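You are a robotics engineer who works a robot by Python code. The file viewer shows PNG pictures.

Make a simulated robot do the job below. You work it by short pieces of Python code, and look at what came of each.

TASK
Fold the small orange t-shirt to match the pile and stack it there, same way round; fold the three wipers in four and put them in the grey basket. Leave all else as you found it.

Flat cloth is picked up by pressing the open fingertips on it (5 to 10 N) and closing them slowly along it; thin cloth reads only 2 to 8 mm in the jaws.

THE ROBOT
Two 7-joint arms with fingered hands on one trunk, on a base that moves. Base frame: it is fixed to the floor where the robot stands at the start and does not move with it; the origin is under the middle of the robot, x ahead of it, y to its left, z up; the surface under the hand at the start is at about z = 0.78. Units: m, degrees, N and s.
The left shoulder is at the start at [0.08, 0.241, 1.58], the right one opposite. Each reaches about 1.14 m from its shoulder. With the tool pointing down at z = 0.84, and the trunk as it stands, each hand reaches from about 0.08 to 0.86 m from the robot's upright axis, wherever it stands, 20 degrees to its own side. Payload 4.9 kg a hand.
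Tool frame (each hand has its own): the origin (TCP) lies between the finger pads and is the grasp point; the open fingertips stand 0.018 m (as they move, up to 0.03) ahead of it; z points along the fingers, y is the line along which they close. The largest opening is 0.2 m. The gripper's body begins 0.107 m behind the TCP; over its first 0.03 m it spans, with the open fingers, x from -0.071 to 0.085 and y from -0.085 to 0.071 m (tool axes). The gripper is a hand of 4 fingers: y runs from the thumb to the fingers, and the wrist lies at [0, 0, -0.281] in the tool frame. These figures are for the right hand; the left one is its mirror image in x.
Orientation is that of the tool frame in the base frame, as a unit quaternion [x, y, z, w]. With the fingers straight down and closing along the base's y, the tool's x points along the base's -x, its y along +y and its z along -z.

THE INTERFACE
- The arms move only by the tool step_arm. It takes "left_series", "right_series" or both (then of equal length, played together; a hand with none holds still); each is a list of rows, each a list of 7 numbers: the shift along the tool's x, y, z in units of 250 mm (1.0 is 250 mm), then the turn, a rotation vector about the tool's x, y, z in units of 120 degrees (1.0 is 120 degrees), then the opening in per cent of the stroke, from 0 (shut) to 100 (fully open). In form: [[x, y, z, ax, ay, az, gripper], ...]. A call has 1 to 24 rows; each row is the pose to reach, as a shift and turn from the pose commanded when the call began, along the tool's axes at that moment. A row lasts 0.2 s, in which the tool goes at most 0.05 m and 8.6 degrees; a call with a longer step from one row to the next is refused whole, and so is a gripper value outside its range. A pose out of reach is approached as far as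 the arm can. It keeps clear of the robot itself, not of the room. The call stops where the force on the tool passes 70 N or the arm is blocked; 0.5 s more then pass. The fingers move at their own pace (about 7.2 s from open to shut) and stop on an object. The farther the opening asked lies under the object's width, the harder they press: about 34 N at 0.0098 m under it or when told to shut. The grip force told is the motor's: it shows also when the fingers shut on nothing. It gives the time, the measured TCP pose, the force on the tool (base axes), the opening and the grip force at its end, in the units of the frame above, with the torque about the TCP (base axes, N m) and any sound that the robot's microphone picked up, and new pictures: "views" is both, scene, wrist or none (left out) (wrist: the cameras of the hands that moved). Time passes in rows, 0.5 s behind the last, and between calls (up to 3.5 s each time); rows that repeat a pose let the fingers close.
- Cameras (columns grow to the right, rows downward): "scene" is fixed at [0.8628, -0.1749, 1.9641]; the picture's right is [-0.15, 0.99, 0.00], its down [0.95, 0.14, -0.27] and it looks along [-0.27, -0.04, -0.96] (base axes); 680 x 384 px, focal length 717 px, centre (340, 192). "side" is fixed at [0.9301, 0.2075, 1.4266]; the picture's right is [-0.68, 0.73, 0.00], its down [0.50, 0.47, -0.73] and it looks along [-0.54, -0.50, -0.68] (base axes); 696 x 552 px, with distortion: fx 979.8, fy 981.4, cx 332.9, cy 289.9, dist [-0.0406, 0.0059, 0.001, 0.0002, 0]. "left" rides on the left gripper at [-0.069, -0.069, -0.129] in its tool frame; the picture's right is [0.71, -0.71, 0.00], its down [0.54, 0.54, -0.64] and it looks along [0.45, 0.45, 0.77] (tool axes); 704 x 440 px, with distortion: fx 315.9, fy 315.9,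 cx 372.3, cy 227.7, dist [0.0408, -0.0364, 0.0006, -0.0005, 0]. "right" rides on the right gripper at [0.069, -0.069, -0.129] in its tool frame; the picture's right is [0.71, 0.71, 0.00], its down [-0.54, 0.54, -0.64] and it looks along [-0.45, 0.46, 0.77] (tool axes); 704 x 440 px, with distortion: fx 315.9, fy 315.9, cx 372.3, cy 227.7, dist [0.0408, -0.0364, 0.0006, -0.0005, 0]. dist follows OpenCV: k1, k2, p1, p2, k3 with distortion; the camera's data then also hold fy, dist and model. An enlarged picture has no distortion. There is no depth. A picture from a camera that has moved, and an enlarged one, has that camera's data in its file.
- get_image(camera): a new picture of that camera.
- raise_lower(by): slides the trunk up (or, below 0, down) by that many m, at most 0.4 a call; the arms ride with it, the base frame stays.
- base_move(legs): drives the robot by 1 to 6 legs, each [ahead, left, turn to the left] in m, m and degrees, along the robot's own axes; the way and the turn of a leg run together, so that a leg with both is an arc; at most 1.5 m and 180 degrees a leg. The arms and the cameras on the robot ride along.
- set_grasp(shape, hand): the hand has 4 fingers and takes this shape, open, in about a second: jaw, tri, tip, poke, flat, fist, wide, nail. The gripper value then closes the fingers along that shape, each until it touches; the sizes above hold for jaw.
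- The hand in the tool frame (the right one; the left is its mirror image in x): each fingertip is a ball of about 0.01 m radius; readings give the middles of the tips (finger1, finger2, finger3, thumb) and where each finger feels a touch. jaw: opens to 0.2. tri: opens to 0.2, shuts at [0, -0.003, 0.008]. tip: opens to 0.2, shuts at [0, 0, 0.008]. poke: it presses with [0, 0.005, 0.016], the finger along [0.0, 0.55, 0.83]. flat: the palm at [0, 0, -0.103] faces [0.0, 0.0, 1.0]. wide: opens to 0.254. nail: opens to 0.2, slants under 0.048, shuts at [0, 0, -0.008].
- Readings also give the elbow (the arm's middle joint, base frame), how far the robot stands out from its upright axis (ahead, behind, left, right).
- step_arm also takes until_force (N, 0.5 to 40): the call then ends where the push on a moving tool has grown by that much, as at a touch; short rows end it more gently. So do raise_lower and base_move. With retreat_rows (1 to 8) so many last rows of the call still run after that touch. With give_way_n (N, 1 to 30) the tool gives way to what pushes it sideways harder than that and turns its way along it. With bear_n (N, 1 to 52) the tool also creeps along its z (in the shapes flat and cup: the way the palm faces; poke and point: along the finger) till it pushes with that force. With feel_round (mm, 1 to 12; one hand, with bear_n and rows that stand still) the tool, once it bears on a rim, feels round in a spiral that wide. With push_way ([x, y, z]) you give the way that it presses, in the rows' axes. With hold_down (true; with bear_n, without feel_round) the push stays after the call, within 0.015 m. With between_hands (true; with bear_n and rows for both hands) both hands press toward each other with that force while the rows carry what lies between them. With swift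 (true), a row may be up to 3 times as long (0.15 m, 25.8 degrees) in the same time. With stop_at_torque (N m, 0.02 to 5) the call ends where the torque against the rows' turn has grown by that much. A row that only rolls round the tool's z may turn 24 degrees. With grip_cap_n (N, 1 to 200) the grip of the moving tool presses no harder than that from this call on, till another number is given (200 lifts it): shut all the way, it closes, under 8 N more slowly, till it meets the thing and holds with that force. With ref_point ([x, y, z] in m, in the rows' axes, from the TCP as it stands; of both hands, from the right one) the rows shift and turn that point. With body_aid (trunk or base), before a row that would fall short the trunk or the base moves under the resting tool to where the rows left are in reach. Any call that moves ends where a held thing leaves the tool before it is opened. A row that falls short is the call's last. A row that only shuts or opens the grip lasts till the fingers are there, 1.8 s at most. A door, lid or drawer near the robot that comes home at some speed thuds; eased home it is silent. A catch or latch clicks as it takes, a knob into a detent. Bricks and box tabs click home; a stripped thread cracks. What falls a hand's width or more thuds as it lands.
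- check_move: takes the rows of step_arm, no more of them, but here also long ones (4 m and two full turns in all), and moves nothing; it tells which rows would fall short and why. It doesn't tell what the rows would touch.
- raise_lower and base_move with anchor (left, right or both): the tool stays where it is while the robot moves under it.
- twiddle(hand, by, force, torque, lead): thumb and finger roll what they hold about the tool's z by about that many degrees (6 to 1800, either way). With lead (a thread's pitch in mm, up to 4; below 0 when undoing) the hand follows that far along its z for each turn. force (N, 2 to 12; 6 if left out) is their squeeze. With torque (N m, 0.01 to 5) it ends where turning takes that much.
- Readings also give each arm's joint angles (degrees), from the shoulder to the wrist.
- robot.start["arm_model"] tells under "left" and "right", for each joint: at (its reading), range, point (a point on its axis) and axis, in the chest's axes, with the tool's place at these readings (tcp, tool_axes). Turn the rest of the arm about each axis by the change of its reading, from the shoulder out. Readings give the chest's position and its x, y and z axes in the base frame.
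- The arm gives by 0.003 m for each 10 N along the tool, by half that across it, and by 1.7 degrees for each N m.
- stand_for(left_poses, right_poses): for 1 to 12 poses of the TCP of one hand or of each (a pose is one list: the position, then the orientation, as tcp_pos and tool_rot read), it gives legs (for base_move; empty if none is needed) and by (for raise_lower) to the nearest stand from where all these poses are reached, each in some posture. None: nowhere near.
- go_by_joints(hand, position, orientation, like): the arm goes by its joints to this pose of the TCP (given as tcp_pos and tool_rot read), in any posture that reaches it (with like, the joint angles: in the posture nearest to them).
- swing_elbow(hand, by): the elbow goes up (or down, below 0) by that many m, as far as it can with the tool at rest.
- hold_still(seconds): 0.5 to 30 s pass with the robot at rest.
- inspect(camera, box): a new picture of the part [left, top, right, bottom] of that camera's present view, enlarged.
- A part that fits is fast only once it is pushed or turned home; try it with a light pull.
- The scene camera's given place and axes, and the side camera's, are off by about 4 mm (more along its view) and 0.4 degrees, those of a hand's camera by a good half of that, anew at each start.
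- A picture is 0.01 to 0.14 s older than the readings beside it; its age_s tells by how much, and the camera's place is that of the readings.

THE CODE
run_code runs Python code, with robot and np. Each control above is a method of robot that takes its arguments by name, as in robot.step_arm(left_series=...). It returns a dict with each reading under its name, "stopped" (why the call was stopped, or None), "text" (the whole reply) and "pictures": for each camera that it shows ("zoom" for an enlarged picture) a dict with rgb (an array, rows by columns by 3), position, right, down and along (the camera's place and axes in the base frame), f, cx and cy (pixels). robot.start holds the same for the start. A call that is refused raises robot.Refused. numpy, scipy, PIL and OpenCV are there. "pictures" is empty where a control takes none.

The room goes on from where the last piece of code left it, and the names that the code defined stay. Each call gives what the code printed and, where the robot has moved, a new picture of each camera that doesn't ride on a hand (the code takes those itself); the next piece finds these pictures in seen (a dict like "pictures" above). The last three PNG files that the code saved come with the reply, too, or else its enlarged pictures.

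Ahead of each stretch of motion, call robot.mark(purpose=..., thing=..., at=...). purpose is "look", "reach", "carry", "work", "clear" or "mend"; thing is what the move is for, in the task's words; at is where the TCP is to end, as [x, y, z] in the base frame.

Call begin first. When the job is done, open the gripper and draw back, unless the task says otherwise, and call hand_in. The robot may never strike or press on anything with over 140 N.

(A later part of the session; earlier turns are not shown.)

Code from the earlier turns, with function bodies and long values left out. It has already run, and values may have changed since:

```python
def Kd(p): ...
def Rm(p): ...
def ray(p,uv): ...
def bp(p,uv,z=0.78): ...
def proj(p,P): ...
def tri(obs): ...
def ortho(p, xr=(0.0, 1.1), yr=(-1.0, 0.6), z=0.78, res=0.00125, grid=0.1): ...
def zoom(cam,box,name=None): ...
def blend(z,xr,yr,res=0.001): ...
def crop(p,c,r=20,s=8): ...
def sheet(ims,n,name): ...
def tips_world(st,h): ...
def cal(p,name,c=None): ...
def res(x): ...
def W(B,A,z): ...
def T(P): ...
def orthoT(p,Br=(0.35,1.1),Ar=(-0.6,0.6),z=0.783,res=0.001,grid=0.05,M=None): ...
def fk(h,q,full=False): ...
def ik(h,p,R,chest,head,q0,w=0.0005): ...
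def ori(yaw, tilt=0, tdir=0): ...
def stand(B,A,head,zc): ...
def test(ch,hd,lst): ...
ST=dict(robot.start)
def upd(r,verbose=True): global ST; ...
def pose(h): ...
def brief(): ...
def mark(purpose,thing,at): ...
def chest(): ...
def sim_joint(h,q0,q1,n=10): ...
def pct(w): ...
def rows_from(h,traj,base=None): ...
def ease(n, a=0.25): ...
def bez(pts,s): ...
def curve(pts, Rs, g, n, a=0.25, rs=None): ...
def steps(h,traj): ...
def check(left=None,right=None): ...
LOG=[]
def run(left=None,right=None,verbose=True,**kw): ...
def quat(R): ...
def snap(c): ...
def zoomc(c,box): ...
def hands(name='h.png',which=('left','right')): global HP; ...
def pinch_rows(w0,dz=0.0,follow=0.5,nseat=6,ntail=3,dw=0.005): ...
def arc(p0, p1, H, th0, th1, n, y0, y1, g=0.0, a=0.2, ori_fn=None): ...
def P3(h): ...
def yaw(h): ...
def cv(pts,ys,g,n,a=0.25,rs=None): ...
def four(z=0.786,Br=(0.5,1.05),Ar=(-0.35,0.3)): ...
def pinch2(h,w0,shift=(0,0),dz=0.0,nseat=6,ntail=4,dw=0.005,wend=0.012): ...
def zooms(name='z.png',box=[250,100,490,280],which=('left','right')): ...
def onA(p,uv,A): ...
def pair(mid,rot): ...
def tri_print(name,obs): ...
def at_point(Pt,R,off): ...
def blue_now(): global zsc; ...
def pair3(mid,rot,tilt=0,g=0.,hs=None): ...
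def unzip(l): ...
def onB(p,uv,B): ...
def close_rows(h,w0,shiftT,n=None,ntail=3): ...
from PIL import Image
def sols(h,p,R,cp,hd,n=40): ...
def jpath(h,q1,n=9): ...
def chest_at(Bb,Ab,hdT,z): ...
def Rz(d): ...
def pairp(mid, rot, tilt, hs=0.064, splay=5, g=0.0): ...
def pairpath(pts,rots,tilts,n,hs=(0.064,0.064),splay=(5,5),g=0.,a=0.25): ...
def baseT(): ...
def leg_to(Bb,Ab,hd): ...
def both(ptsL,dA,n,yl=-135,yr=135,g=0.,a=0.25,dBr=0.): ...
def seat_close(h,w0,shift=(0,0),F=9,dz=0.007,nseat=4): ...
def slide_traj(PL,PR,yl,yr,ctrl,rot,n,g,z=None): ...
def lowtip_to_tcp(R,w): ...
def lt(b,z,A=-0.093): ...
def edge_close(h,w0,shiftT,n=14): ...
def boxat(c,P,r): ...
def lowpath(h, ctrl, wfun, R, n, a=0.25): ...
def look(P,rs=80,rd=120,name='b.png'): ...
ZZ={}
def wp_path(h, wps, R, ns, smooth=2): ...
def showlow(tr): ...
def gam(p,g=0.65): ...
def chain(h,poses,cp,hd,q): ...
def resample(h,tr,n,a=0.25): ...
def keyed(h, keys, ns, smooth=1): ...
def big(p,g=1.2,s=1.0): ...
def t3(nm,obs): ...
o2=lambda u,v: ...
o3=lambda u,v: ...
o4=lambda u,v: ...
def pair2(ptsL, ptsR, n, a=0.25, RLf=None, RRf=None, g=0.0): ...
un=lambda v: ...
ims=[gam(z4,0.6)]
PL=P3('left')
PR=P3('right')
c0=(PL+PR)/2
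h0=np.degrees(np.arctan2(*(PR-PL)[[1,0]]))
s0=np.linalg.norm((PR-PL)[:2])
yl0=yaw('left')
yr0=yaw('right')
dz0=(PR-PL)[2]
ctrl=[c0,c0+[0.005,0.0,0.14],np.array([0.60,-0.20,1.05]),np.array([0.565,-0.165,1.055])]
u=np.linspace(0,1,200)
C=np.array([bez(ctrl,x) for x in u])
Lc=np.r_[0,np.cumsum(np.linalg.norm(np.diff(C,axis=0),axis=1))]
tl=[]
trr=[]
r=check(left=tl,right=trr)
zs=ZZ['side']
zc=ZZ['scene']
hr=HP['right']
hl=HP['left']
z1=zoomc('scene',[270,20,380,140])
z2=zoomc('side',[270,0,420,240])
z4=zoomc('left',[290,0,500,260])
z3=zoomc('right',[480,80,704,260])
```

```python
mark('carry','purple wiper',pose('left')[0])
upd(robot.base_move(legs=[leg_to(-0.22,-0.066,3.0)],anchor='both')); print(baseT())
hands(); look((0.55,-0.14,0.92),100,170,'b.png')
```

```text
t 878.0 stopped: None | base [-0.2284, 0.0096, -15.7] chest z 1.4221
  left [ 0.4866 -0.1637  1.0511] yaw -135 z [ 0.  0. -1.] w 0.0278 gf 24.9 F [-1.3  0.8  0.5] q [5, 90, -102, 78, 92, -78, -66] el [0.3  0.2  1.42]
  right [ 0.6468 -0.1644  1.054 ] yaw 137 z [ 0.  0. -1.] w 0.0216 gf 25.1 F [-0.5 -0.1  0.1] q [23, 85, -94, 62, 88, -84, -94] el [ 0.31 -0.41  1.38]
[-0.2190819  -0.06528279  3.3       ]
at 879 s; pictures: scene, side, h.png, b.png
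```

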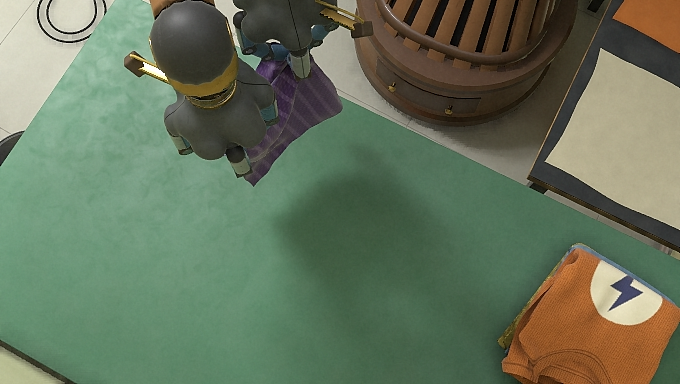

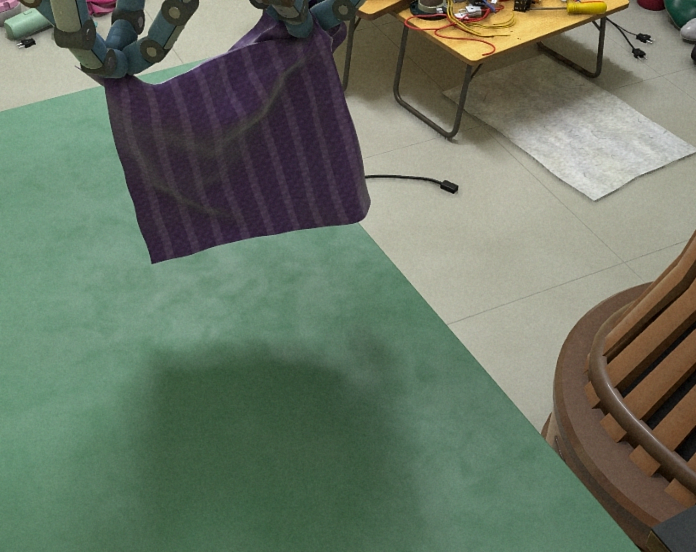

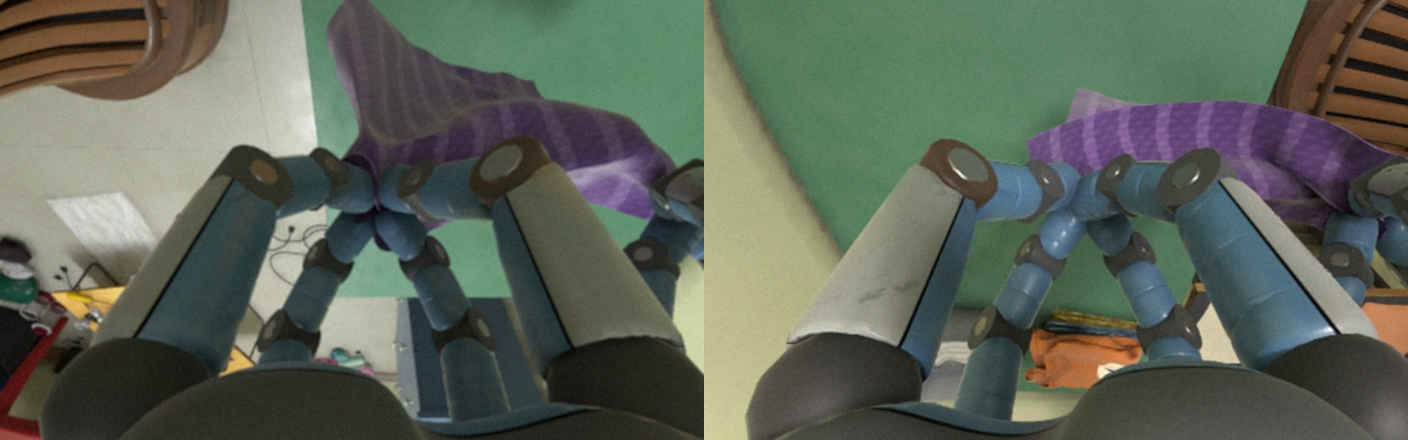

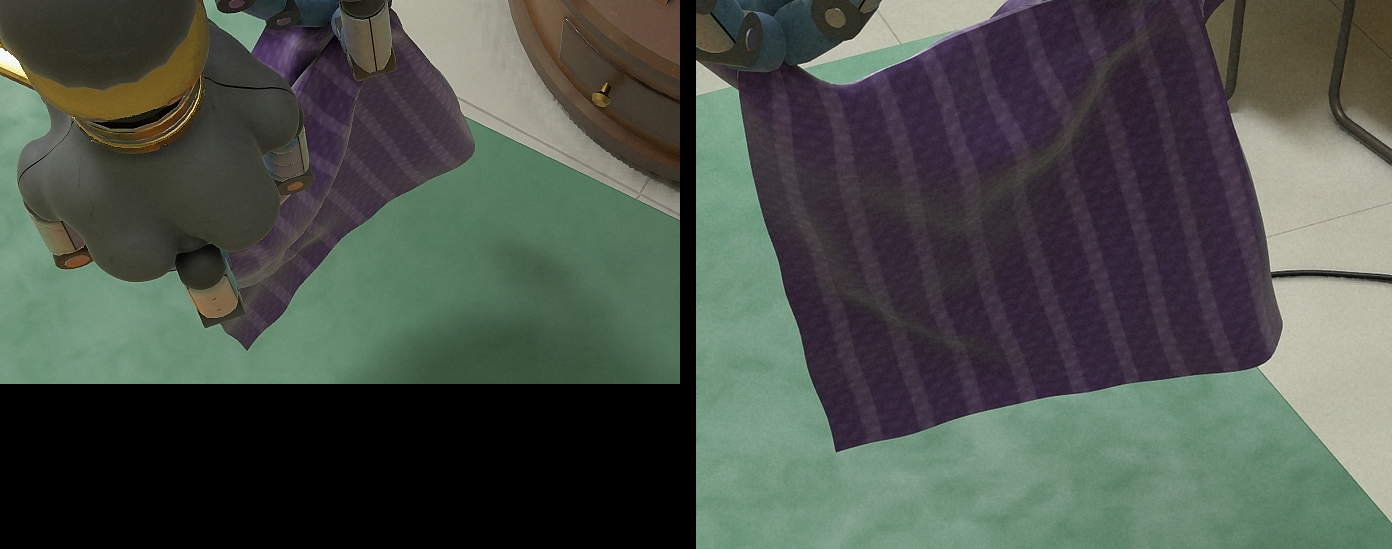

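```python
brief()
```

```text
t 878.0 stopped: None | base [-0.2284, 0.0096, -15.7] chest z 1.4221
  left [ 0.4866 -0.1637  1.0511] yaw -135 z [ 0.  0. -1.] w 0.0278 gf 24.9 F [-1.3  0.8  0.5] q [5, 90, -102, 78, 92, -78, -66] el [0.3  0.2  1.42]
  right [ 0.6468 -0.1644  1.054 ] yaw 137 z [ 0.  0. -1.] w 0.0216 gf 25.1 F [-0.5 -0.1  0.1] q [23, 85, -94, 62, 88, -84, -94] el [ 0.31 -0.41  1.38]
at 879 s; pictures: none, as the robot has not moved
```

```python
look(W(0.56,-0.14,0.92),rs=110,rd=200,name='b.png')
hands('h.png')
sc=snap('scene'); sd=snap('side')
sheet([Image.fromarray(sc['rgb']),Image.fromarray(sd['rgb'])],2,'a.png')
```

```text
at 879 s; pictures: b.png, h.png, a.png
```

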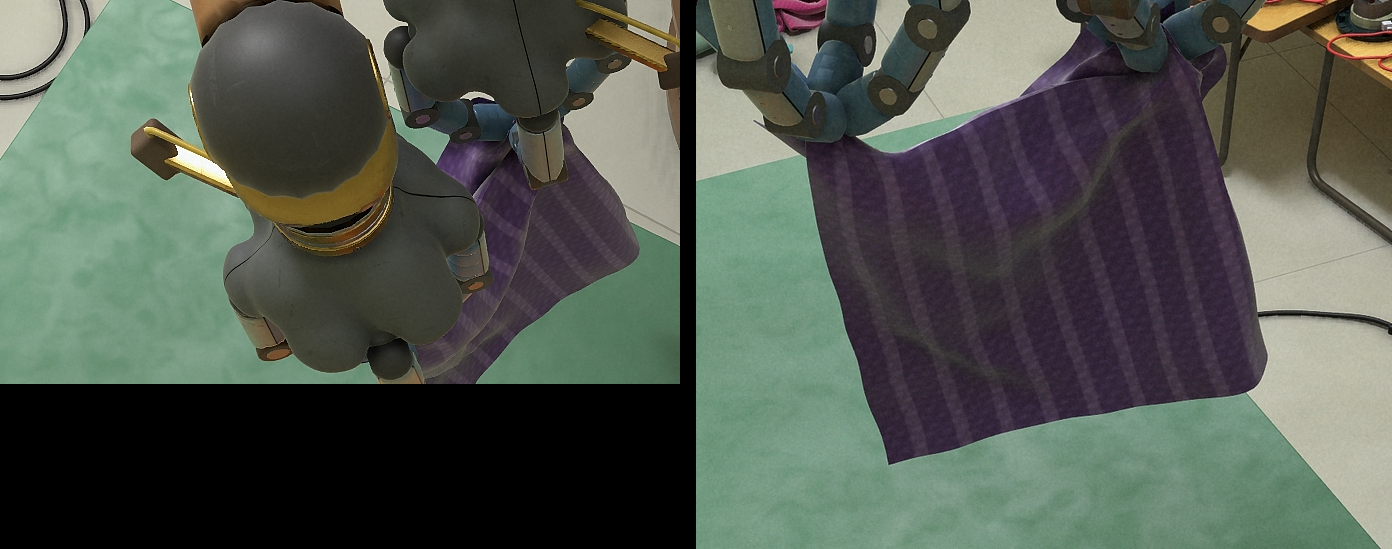

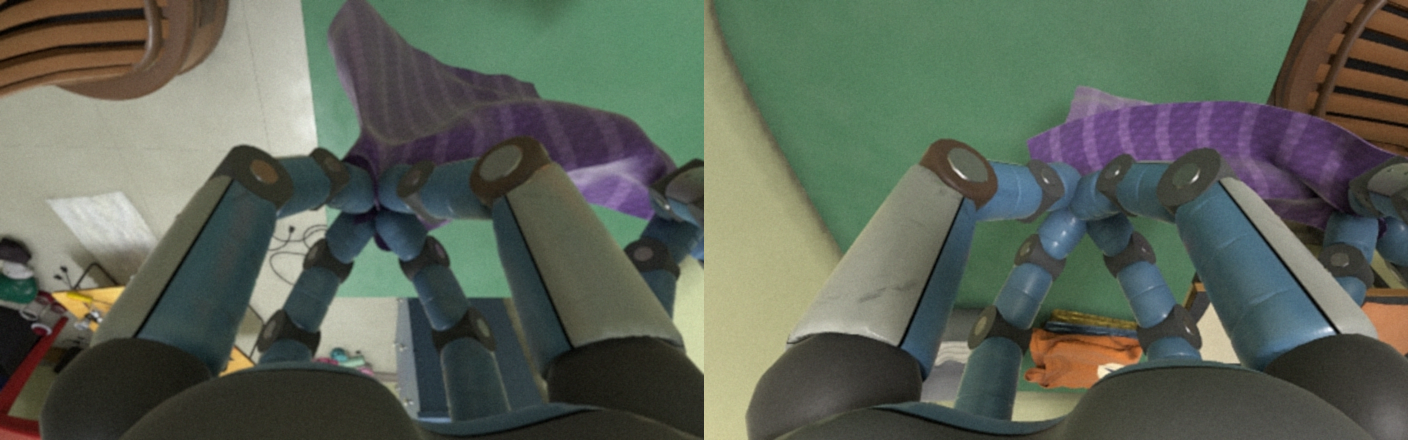

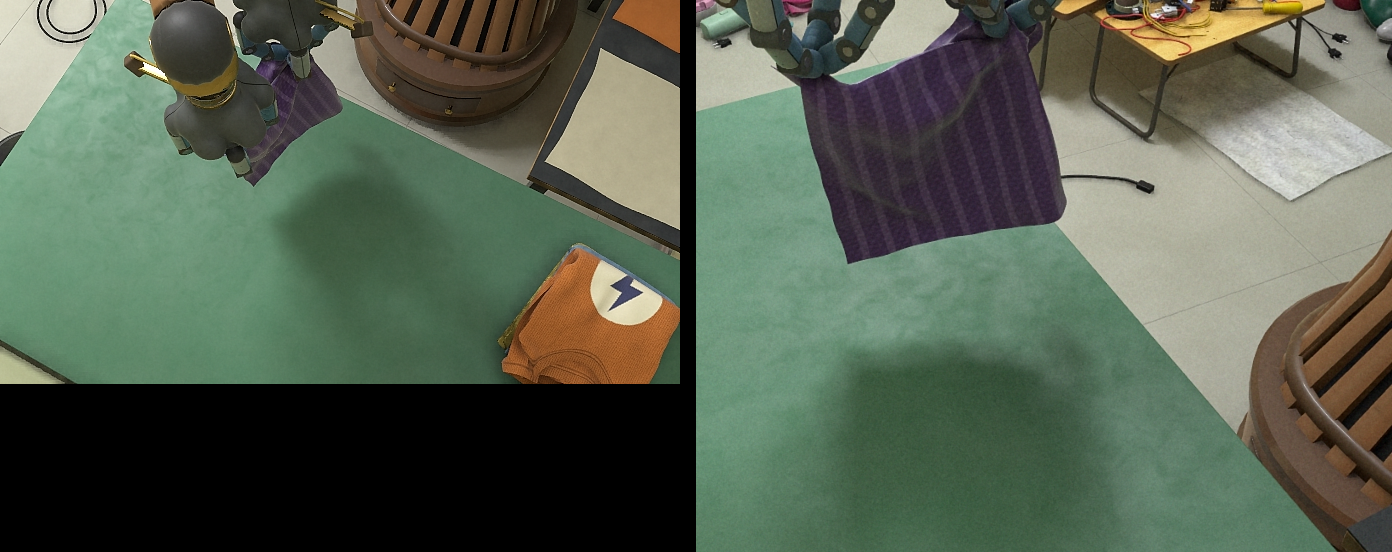

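```python
PL,PR=P3('left'),P3('right'); print(PL,PR)
RL1=ori(-152,0,180)
a1,b1=pair2([PL,(0.44,-0.285,1.03)],[PR,(0.601,-0.285,1.04)],8,RLf=RL1)
# preview of the lay
def lay_from(PL,PR,n=16):
    pass
aa=a1+[(W(0.44,-0.25,0.96),RL1,0.),(W(0.44,-0.05,0.885),ori(-135,0,180),0.)]
bb=b1+[(W(0.601,-0.25,0.965),pose('right')[1],0.),(W(0.601,-0.05,0.885),pose('right')[1],0.)]
r=check(aa,bb)
print(steps('left',a1),steps('right',b1))
```

```text
[ 0.4866049  -0.16369529  1.0511    ] [ 0.64675731 -0.16439277  1.054     ]
left max step (np.float64(0.2136), np.float64(17.0))
right max step (np.float64(0.2154), np.float64(0.0))
every row is in reach
left fingertips at the last pose, as now bent (base frame): [[0.394, -0.18, 0.883], [0.388, -0.197, 0.882], [0.406, -0.202, 0.882], [0.412, -0.184, 0.882]]
right fingertips at the last pose, as now bent (base frame): [[0.548, -0.247, 0.886], [0.544, -0.234, 0.882], [0.558, -0.237, 0.883], [0.558, -0.255, 0.88]]
(np.float64(0.0199), np.float64(2.6)) (np.float64(0.0197), np.float64(0.0))
at 879 s; pictures: scene, side
```

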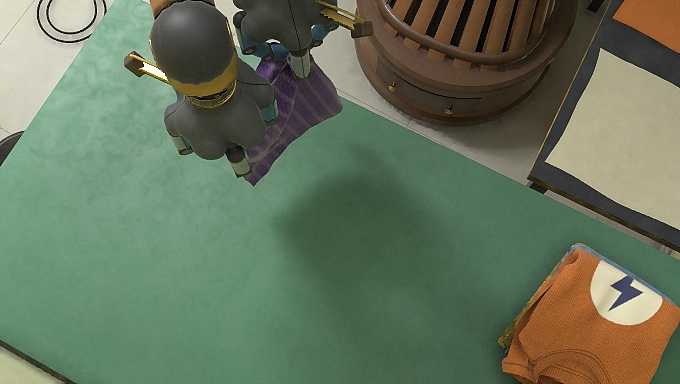

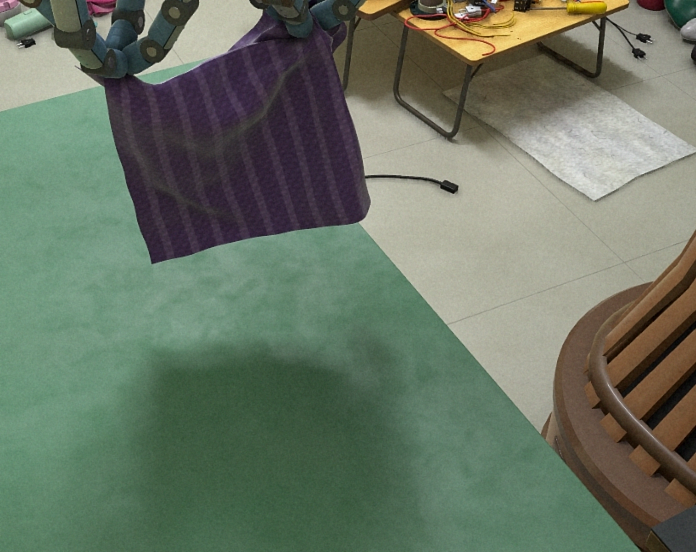

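```python
mark('work','purple wiper',W(0.44,-0.285,1.03))
r=run(a1,b1)
look(W(0.52,-0.27,0.90),rs=110,rd=200,name='b.png')
hands('h.png')
```

```text
t 881.0 stopped: None | base [-0.2284, 0.0095, -15.6] chest z 1.4219
  left [ 0.4397 -0.2842  1.0302] yaw -152 z [ 0. -0. -1.] w 0.0278 gf 25.0 F [0.1 1.5 0.8] q [-8, 88, -102, 70, 92, -78, -77] el [0.29 0.1  1.4 ]
  right [ 0.6011 -0.2844  1.0409] yaw 137 z [ 0.  0. -1.] w 0.0216 gf 24.2 F [-0.4 -0.3  0.3] q [39, 85, -95, 77, 86, -83, -95] el [ 0.26 -0.53  1.38]
at 882 s; pictures: scene, side, b.png, h.png
```

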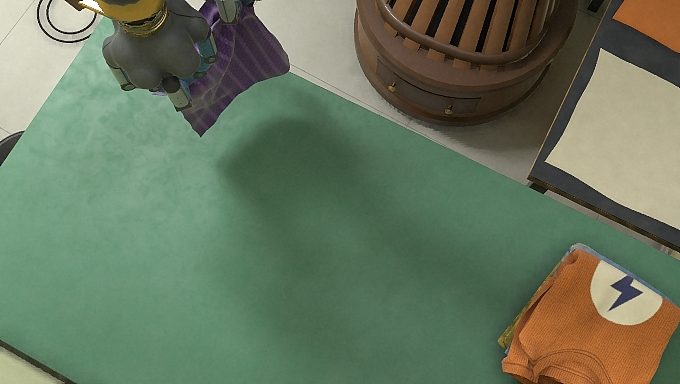

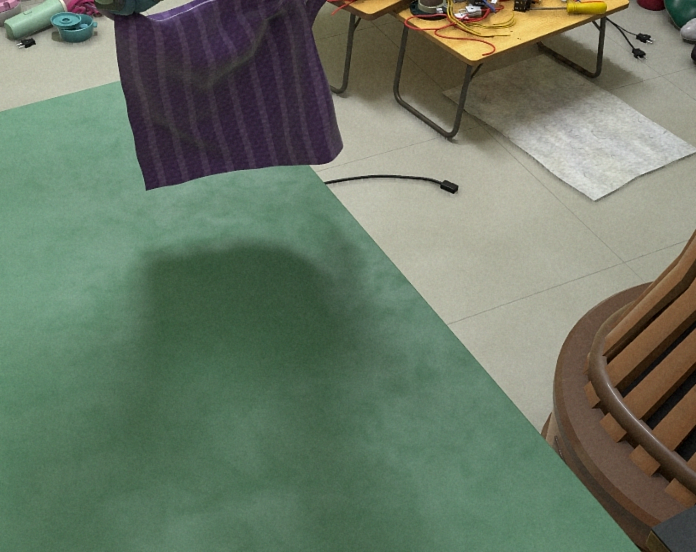

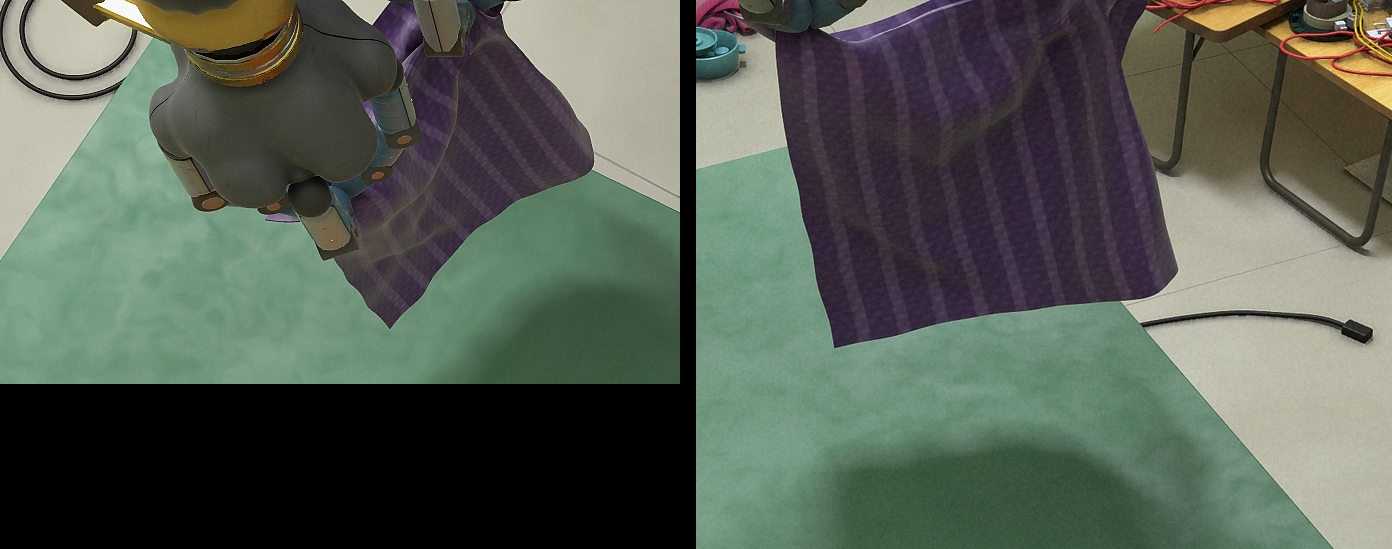

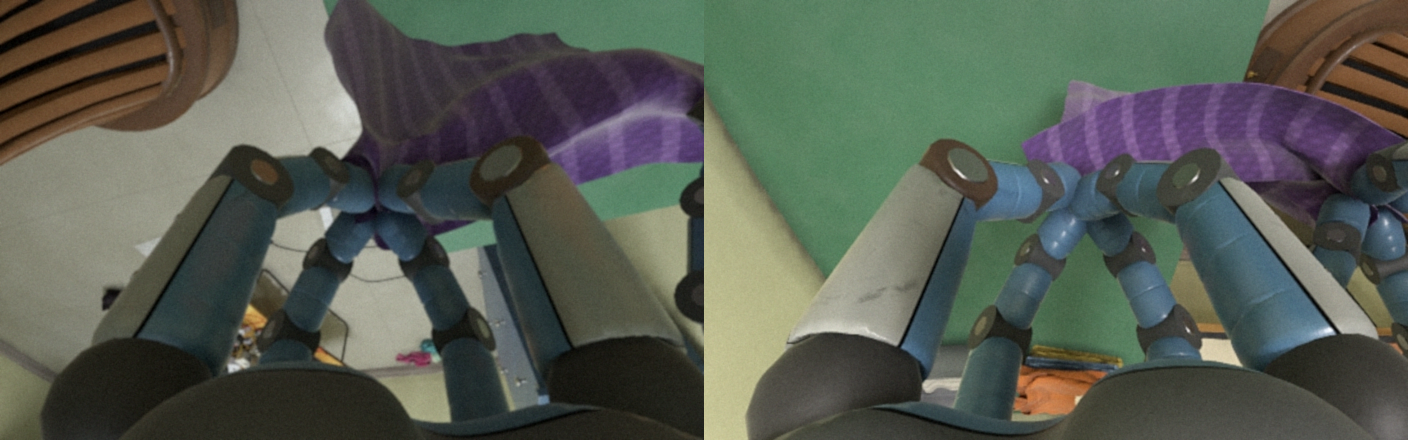

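```python
z1=zoomc('left',(270,0,510,150)); z2=zoomc('left',(290,130,450,270))
sheet([Image.fromarray(gam(z1['rgb'],0.6) if isinstance(gam(z1['rgb'],0.6),np.ndarray) else np.array(gam(z1['rgb'],0.6))),Image.fromarray(np.array(gam(z2['rgb'],0.6)))],2,'c.png')
t3('far corner',[(ZZ['scene'],(390,328)),(ZZ['side'],(835-696,347))])
t3('apex',[(ZZ['scene'],(593,160)),(ZZ['side'],(1177-696,275))])
print(T(HP['left']['position']))
for z in (0.82,0.85,0.88): print(T(bp(HP['left'],(327,35),z)).round(3),T(bp(HP['left'],(335,75),z)).round(3),T(bp(HP['left'],(360,120),z)).round(3))
```

```text
Traceback (most recent call last):
  File "code253", line 2, in <module>
    sheet([Image.fromarray(gam(z1['rgb'],0.6) if isinstance(gam(z1['rgb'],0.6),np.ndarray) else np.array(gam(z1['rgb'],0.6))),Image.fromarray(np.array(gam(z2['rgb'],0.6)))],2,'c.png')
                                                            ~~~^^^^^^^^^^^^^^^
  File "code170", line 2, in gam
    def gam(p,g=0.65): return Image.fromarray((255*(p['rgb']/255.)**g).astype(np.uint8))
                                                    ~^^^^^^^
IndexError: only integers, slices (`:`), ellipsis (`...`), numpy.newaxis (`None`) and integer or boolean arrays are valid indices
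at 882 s; pictures: 1273_zoom.png, 1274_zoom.png
```

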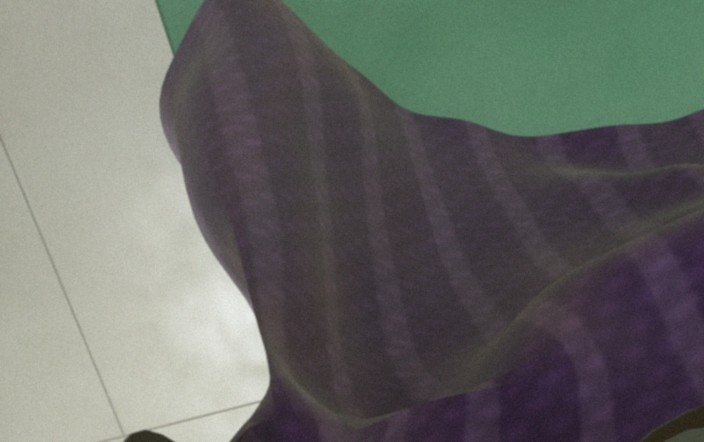

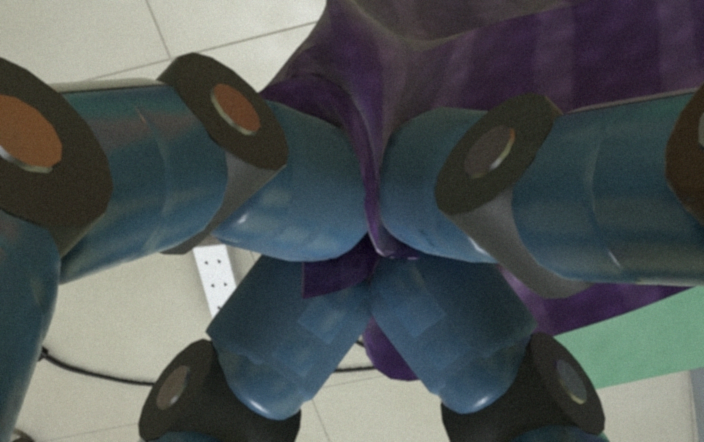

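```python
z1=zoomc('right',(480,70,704,260))
sheet([gam(z1,0.55)],1,'c.png')
t3('far corner',[(ZZ['scene'],(390,328)),(ZZ['side'],(835-696,347))])
t3('apex',[(ZZ['scene'],(593,160)),(ZZ['side'],(1177-696,275))])
print(T(HP['left']['position']),T(HP['right']['position']))
for z in (0.82,0.85,0.88): print(T(bp(HP['left'],(327,35),z)).round(3),T(bp(HP['left'],(335,75),z)).round(3),T(bp(HP['left'],(360,120),z)).round(3))
for P in [(0.41,-0.27,0.83),(0.44,-0.27,0.83),(0.47,-0.27,0.83),(0.44,-0.21,0.86)]:
    print(P,proj(z1,W(*P)[None]).round(0),proj(HP['right'],W(*P)[None]).round(0),proj(ZZ['scene'],W(*P)[None]).round(0),proj(ZZ['side'],W(*P)[None]).round(0))
```

```text
far corner [ 0.612 -0.276  0.831] [[0.6, -0.9], [-1.2, 0.5]]
apex [ 0.437 -0.196  0.871] [[5.7, -6.4], [-10.3, 3.7]]
[ 0.46692185 -0.19334893  1.15791392] [ 0.60584452 -0.38060813  1.16857541]
[ 0.413 -0.232  0.82 ] [ 0.407 -0.266  0.82 ] [ 0.416 -0.316  0.82 ]
[ 0.417 -0.229  0.85 ] [ 0.412 -0.259  0.85 ] [ 0.421 -0.305  0.85 ]
[ 0.422 -0.225  0.88 ] [ 0.418 -0.253  0.88 ] [ 0.425 -0.294  0.88 ]
(0.41, -0.27, 0.83) [[261.  91.]] [[557. 106.]] [[532. 107.]] [[452. 259.]]
(0.44, -0.27, 0.83) [[197.  88.]] [[528. 105.]] [[513. 139.]] [[408. 273.]]
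(0.47, -0.27, 0.83) [[132.  86.]] [[500. 104.]] [[493. 172.]] [[364. 286.]]
(0.44, -0.21, 0.86) [[176. 236.]] [[519. 170.]] [[580. 155.]] [[454. 283.]]
at 882 s; pictures: c.png
```

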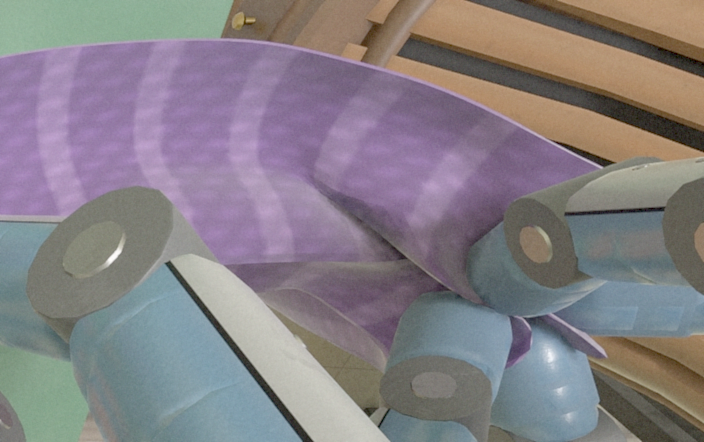

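```python
PL,PR=P3('left'),P3('right')
a2,b2=pair2([PL,(0.418,-0.275,0.935),(0.418,-0.17,0.89),(0.44,-0.05,0.885)],[PR,(0.579,-0.275,0.945),(0.579,-0.17,0.895),(0.601,-0.05,0.888)],20,RLf=ori(-145,0,180))
r=check(a2,b2)
if 'every row' in r['text']:
    mark('work','purple wiper',W(0.44,-0.05,0.885))
    r=run(a2,b2)
    look(W(0.52,-0.14,0.81),rs=110,rd=200,name='b.png')
    hands('h.png')
```

```text
left max step (np.float64(0.0186), np.float64(0.4))
right max step (np.float64(0.0188), np.float64(0.0))
every row is in reach
left fingertips at the last pose, as now bent (base frame): [[0.396, -0.179, 0.883], [0.387, -0.196, 0.882], [0.404, -0.203, 0.882], [0.413, -0.187, 0.882]]
right fingertips at the last pose, as now bent (base frame): [[0.547, -0.248, 0.888], [0.544, -0.235, 0.884], [0.558, -0.237, 0.885], [0.557, -0.256, 0.882]]
t 887.4 stopped: None | base [-0.2284, 0.0095, -15.6] chest z 1.4213
  left [ 0.4393 -0.0503  0.8854] yaw -145 z [-0. -0. -1.] w 0.0278 gf 24.5 F [ 0.6 -1.1  0. ] q [17, 82, -113, 88, 81, -67, -74] el [0.27 0.29 1.34]
  right [ 0.6    -0.0503  0.8871] yaw 137 z [ 0.  0. -1.] w 0.0216 gf 25.3 F [-0.5 -1.4 -0.8] q [12, 74, -98, 56, 80, -74, -88] el [ 0.3  -0.32  1.29]
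at 888 s; pictures: scene, side, b.png, h.png
```

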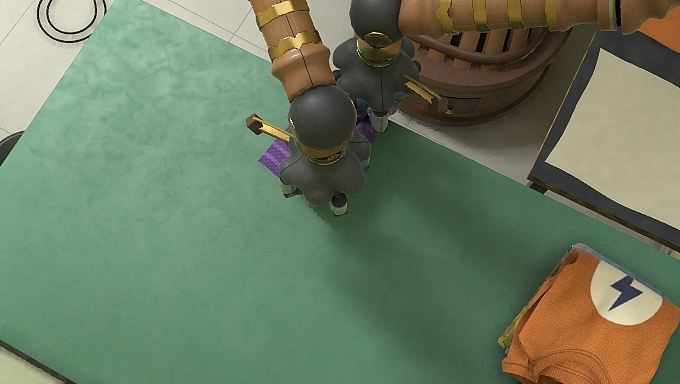

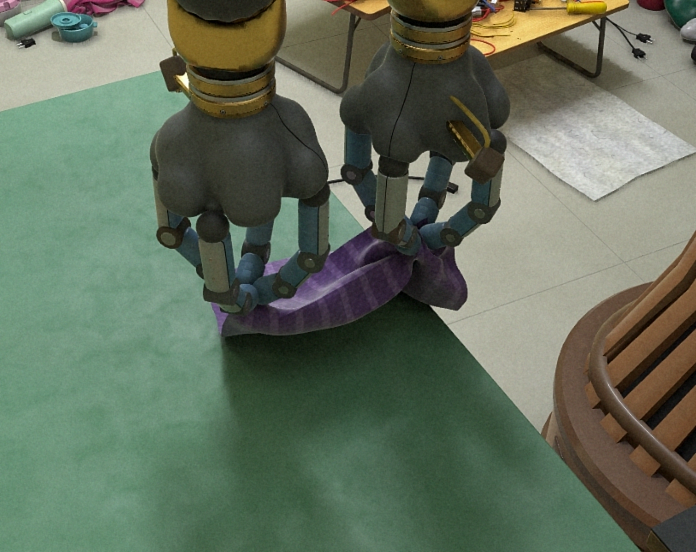

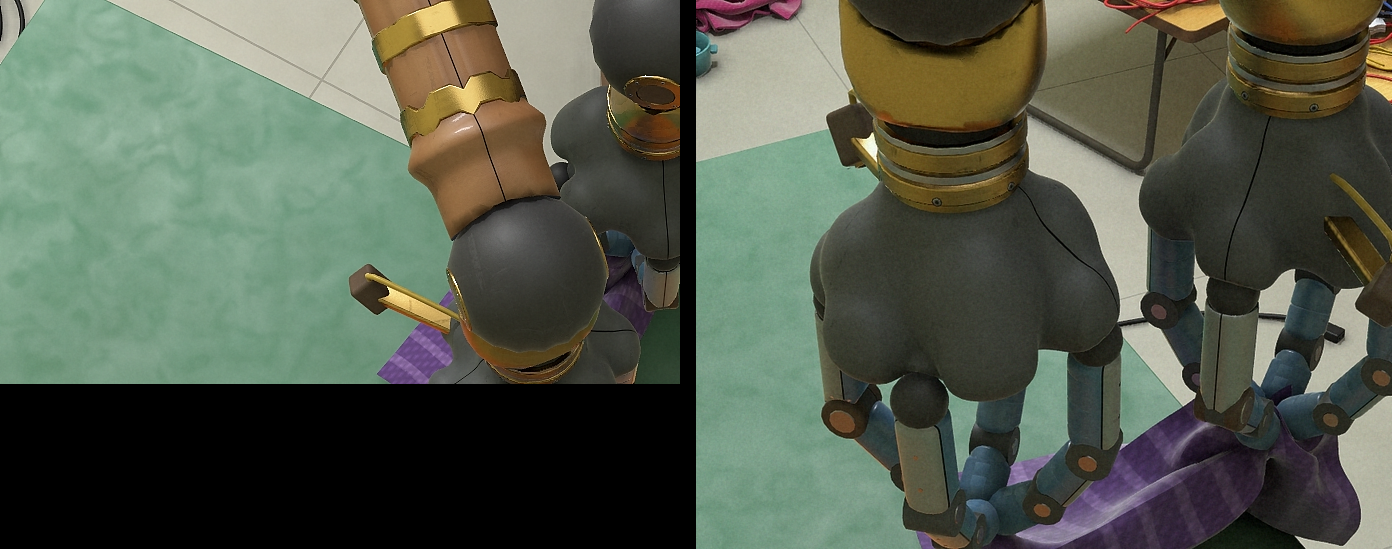

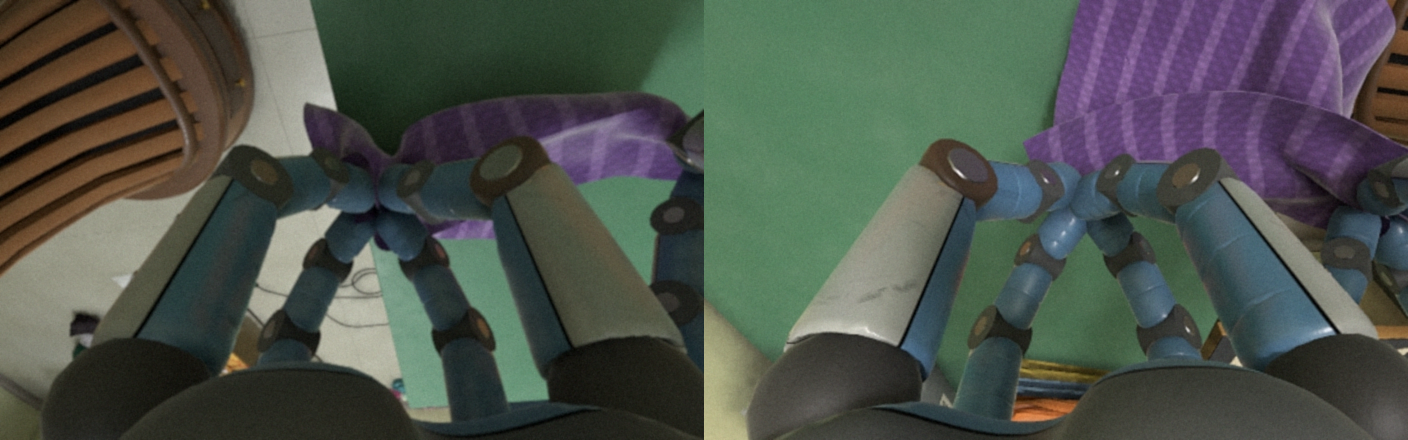

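```python
o1=orthoT(HP['right'],(0.33,0.68),(-0.27,0.02),0.783,0.0005,0.05)
o2=orthoT(seen['scene'],(0.33,0.68),(-0.27,0.02),0.783,0.0005,0.05)
sheet([o1,o2],2,'a.png')
z1=zoomc('right',(464,0,704,200)); z2=zoomc('side',(330,190,500,340)); z3=zoomc('left',(280,80,480,260))
sheet([gam(z1,0.7),gam(z2,0.6),gam(z3,0.6)],2,'c.png')
print(T(bp(seen['scene'],(258,160),0.783)))
```

```text
[ 0.59335184 -0.18967717  0.783     ]
at 888 s; pictures: a.png, c.png
```

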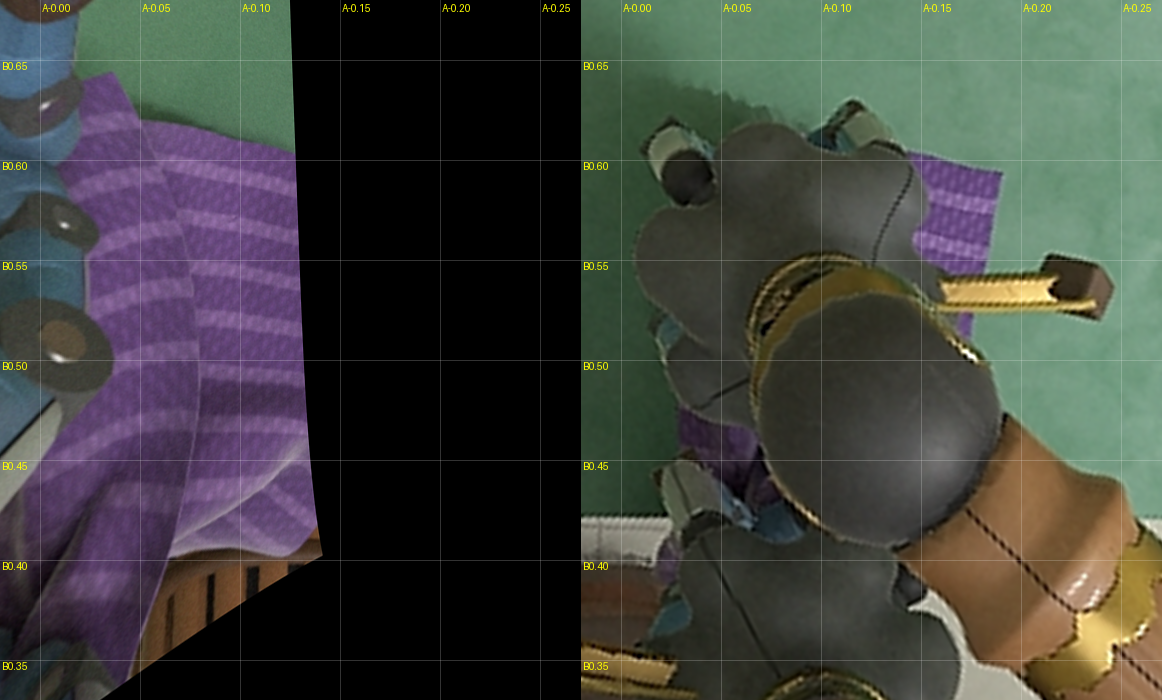

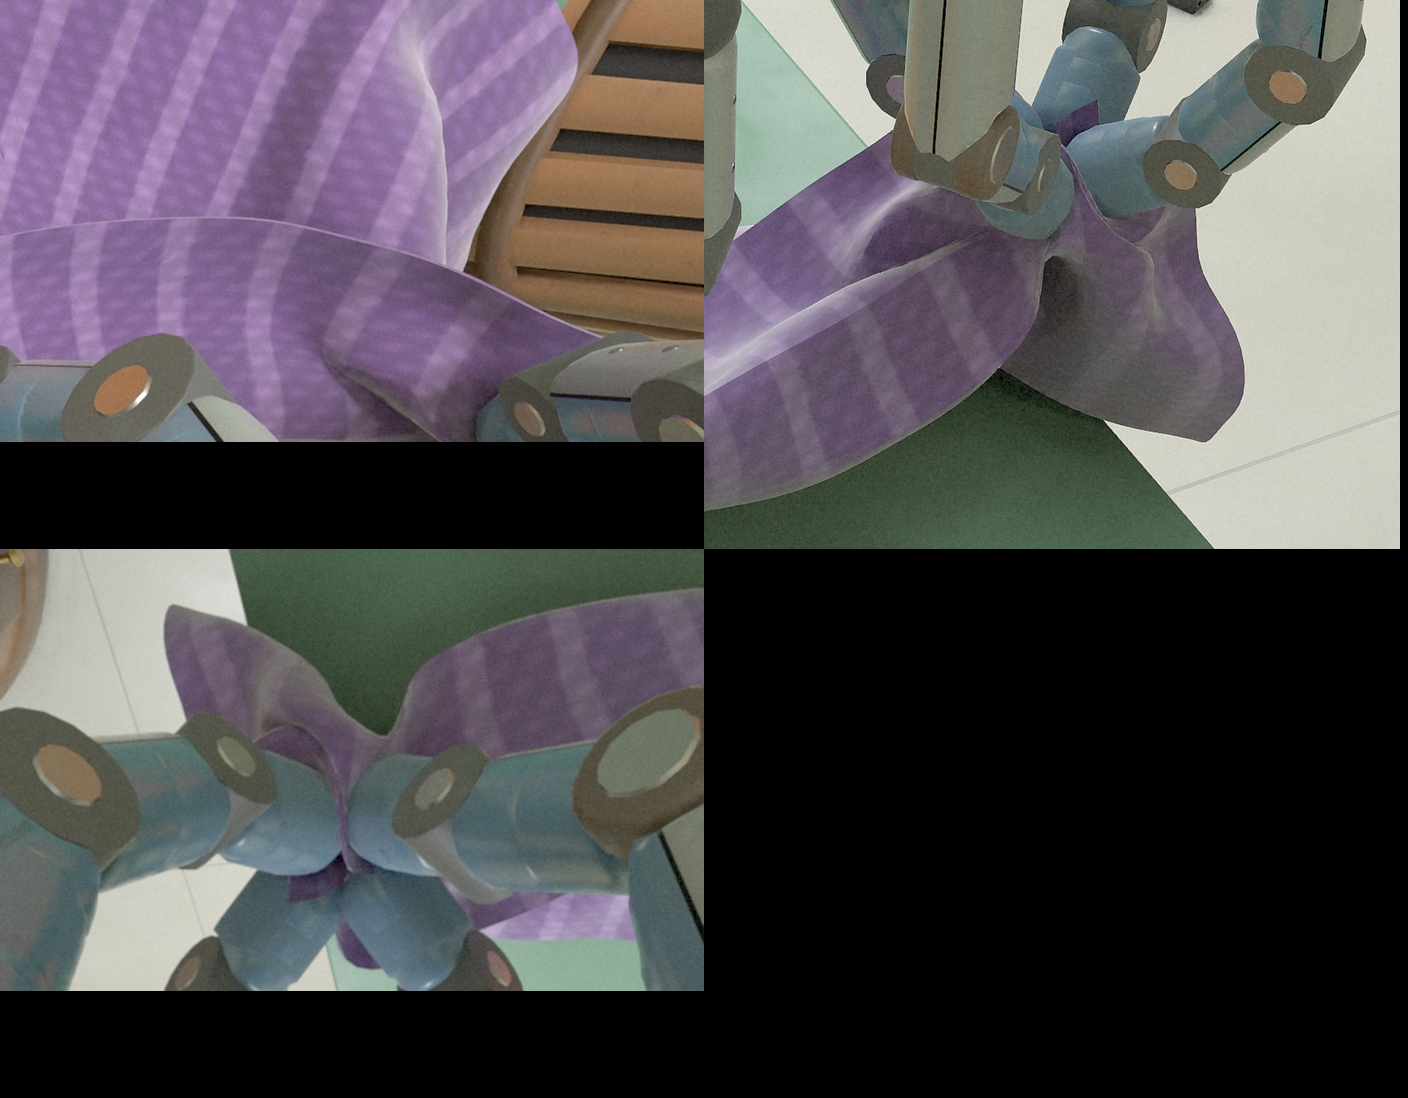

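```python
PL,PR=P3('left'),P3('right')
a3,b3=pair2([PL,(0.448,-0.036,0.878)],[PR,(0.607,0.0,0.880)],6,RLf=ori(-135,0,180),RRf=ori(143,0,180))
r=check(a3,b3)
if 'every row' in r['text']:
    mark('work','purple wiper',W(0.607,0.0,0.88))
    r=run(a3,b3)
    hands('h.png')
    sc=snap('scene')
    o1=orthoT(HP['right'],(0.33,0.68),(-0.24,0.05),0.783,0.0005,0.05)
    o2=orthoT(sc,(0.33,0.68),(-0.24,0.05),0.783,0.0005,0.05)
    o3=orthoT(HP['left'],(0.33,0.68),(-0.24,0.05),0.783,0.0005,0.05)
    sheet([o1,o2,o3],3,'a.png')
```

```text
left max step (np.float64(0.0037), np.float64(2.0))
right max step (np.float64(0.0103), np.float64(1.2))
every row is in reach
left fingertips at the last pose, as now bent (base frame): [[0.407, -0.17, 0.876], [0.401, -0.187, 0.875], [0.419, -0.192, 0.875], [0.425, -0.174, 0.875]]
right fingertips at the last pose, as now bent (base frame): [[0.571, -0.203, 0.881], [0.566, -0.19, 0.877], [0.58, -0.191, 0.878], [0.582, -0.21, 0.875]]
t 889.3 stopped: None | base [-0.2284, 0.0095, -15.7] chest z 1.4229
  left [ 0.4481 -0.0362  0.8776] yaw -135 z [-0.  0. -1.] w 0.0278 gf 25.0 F [-1.2  0.3 -0.4] q [18, 80, -113, 86, 81, -66, -66] el [0.27 0.3  1.33]
  right [ 6.075e-01 -6.000e-04  8.800e-01] yaw 143 z [ 0.  0. -1.] w 0.0216 gf 24.6 F [-0.2  0.9 -0.5] q [3, 73, -96, 45, 81, -74, -96] el [ 0.3  -0.26  1.29]
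at 890 s; pictures: scene, side, h.png, a.png
```

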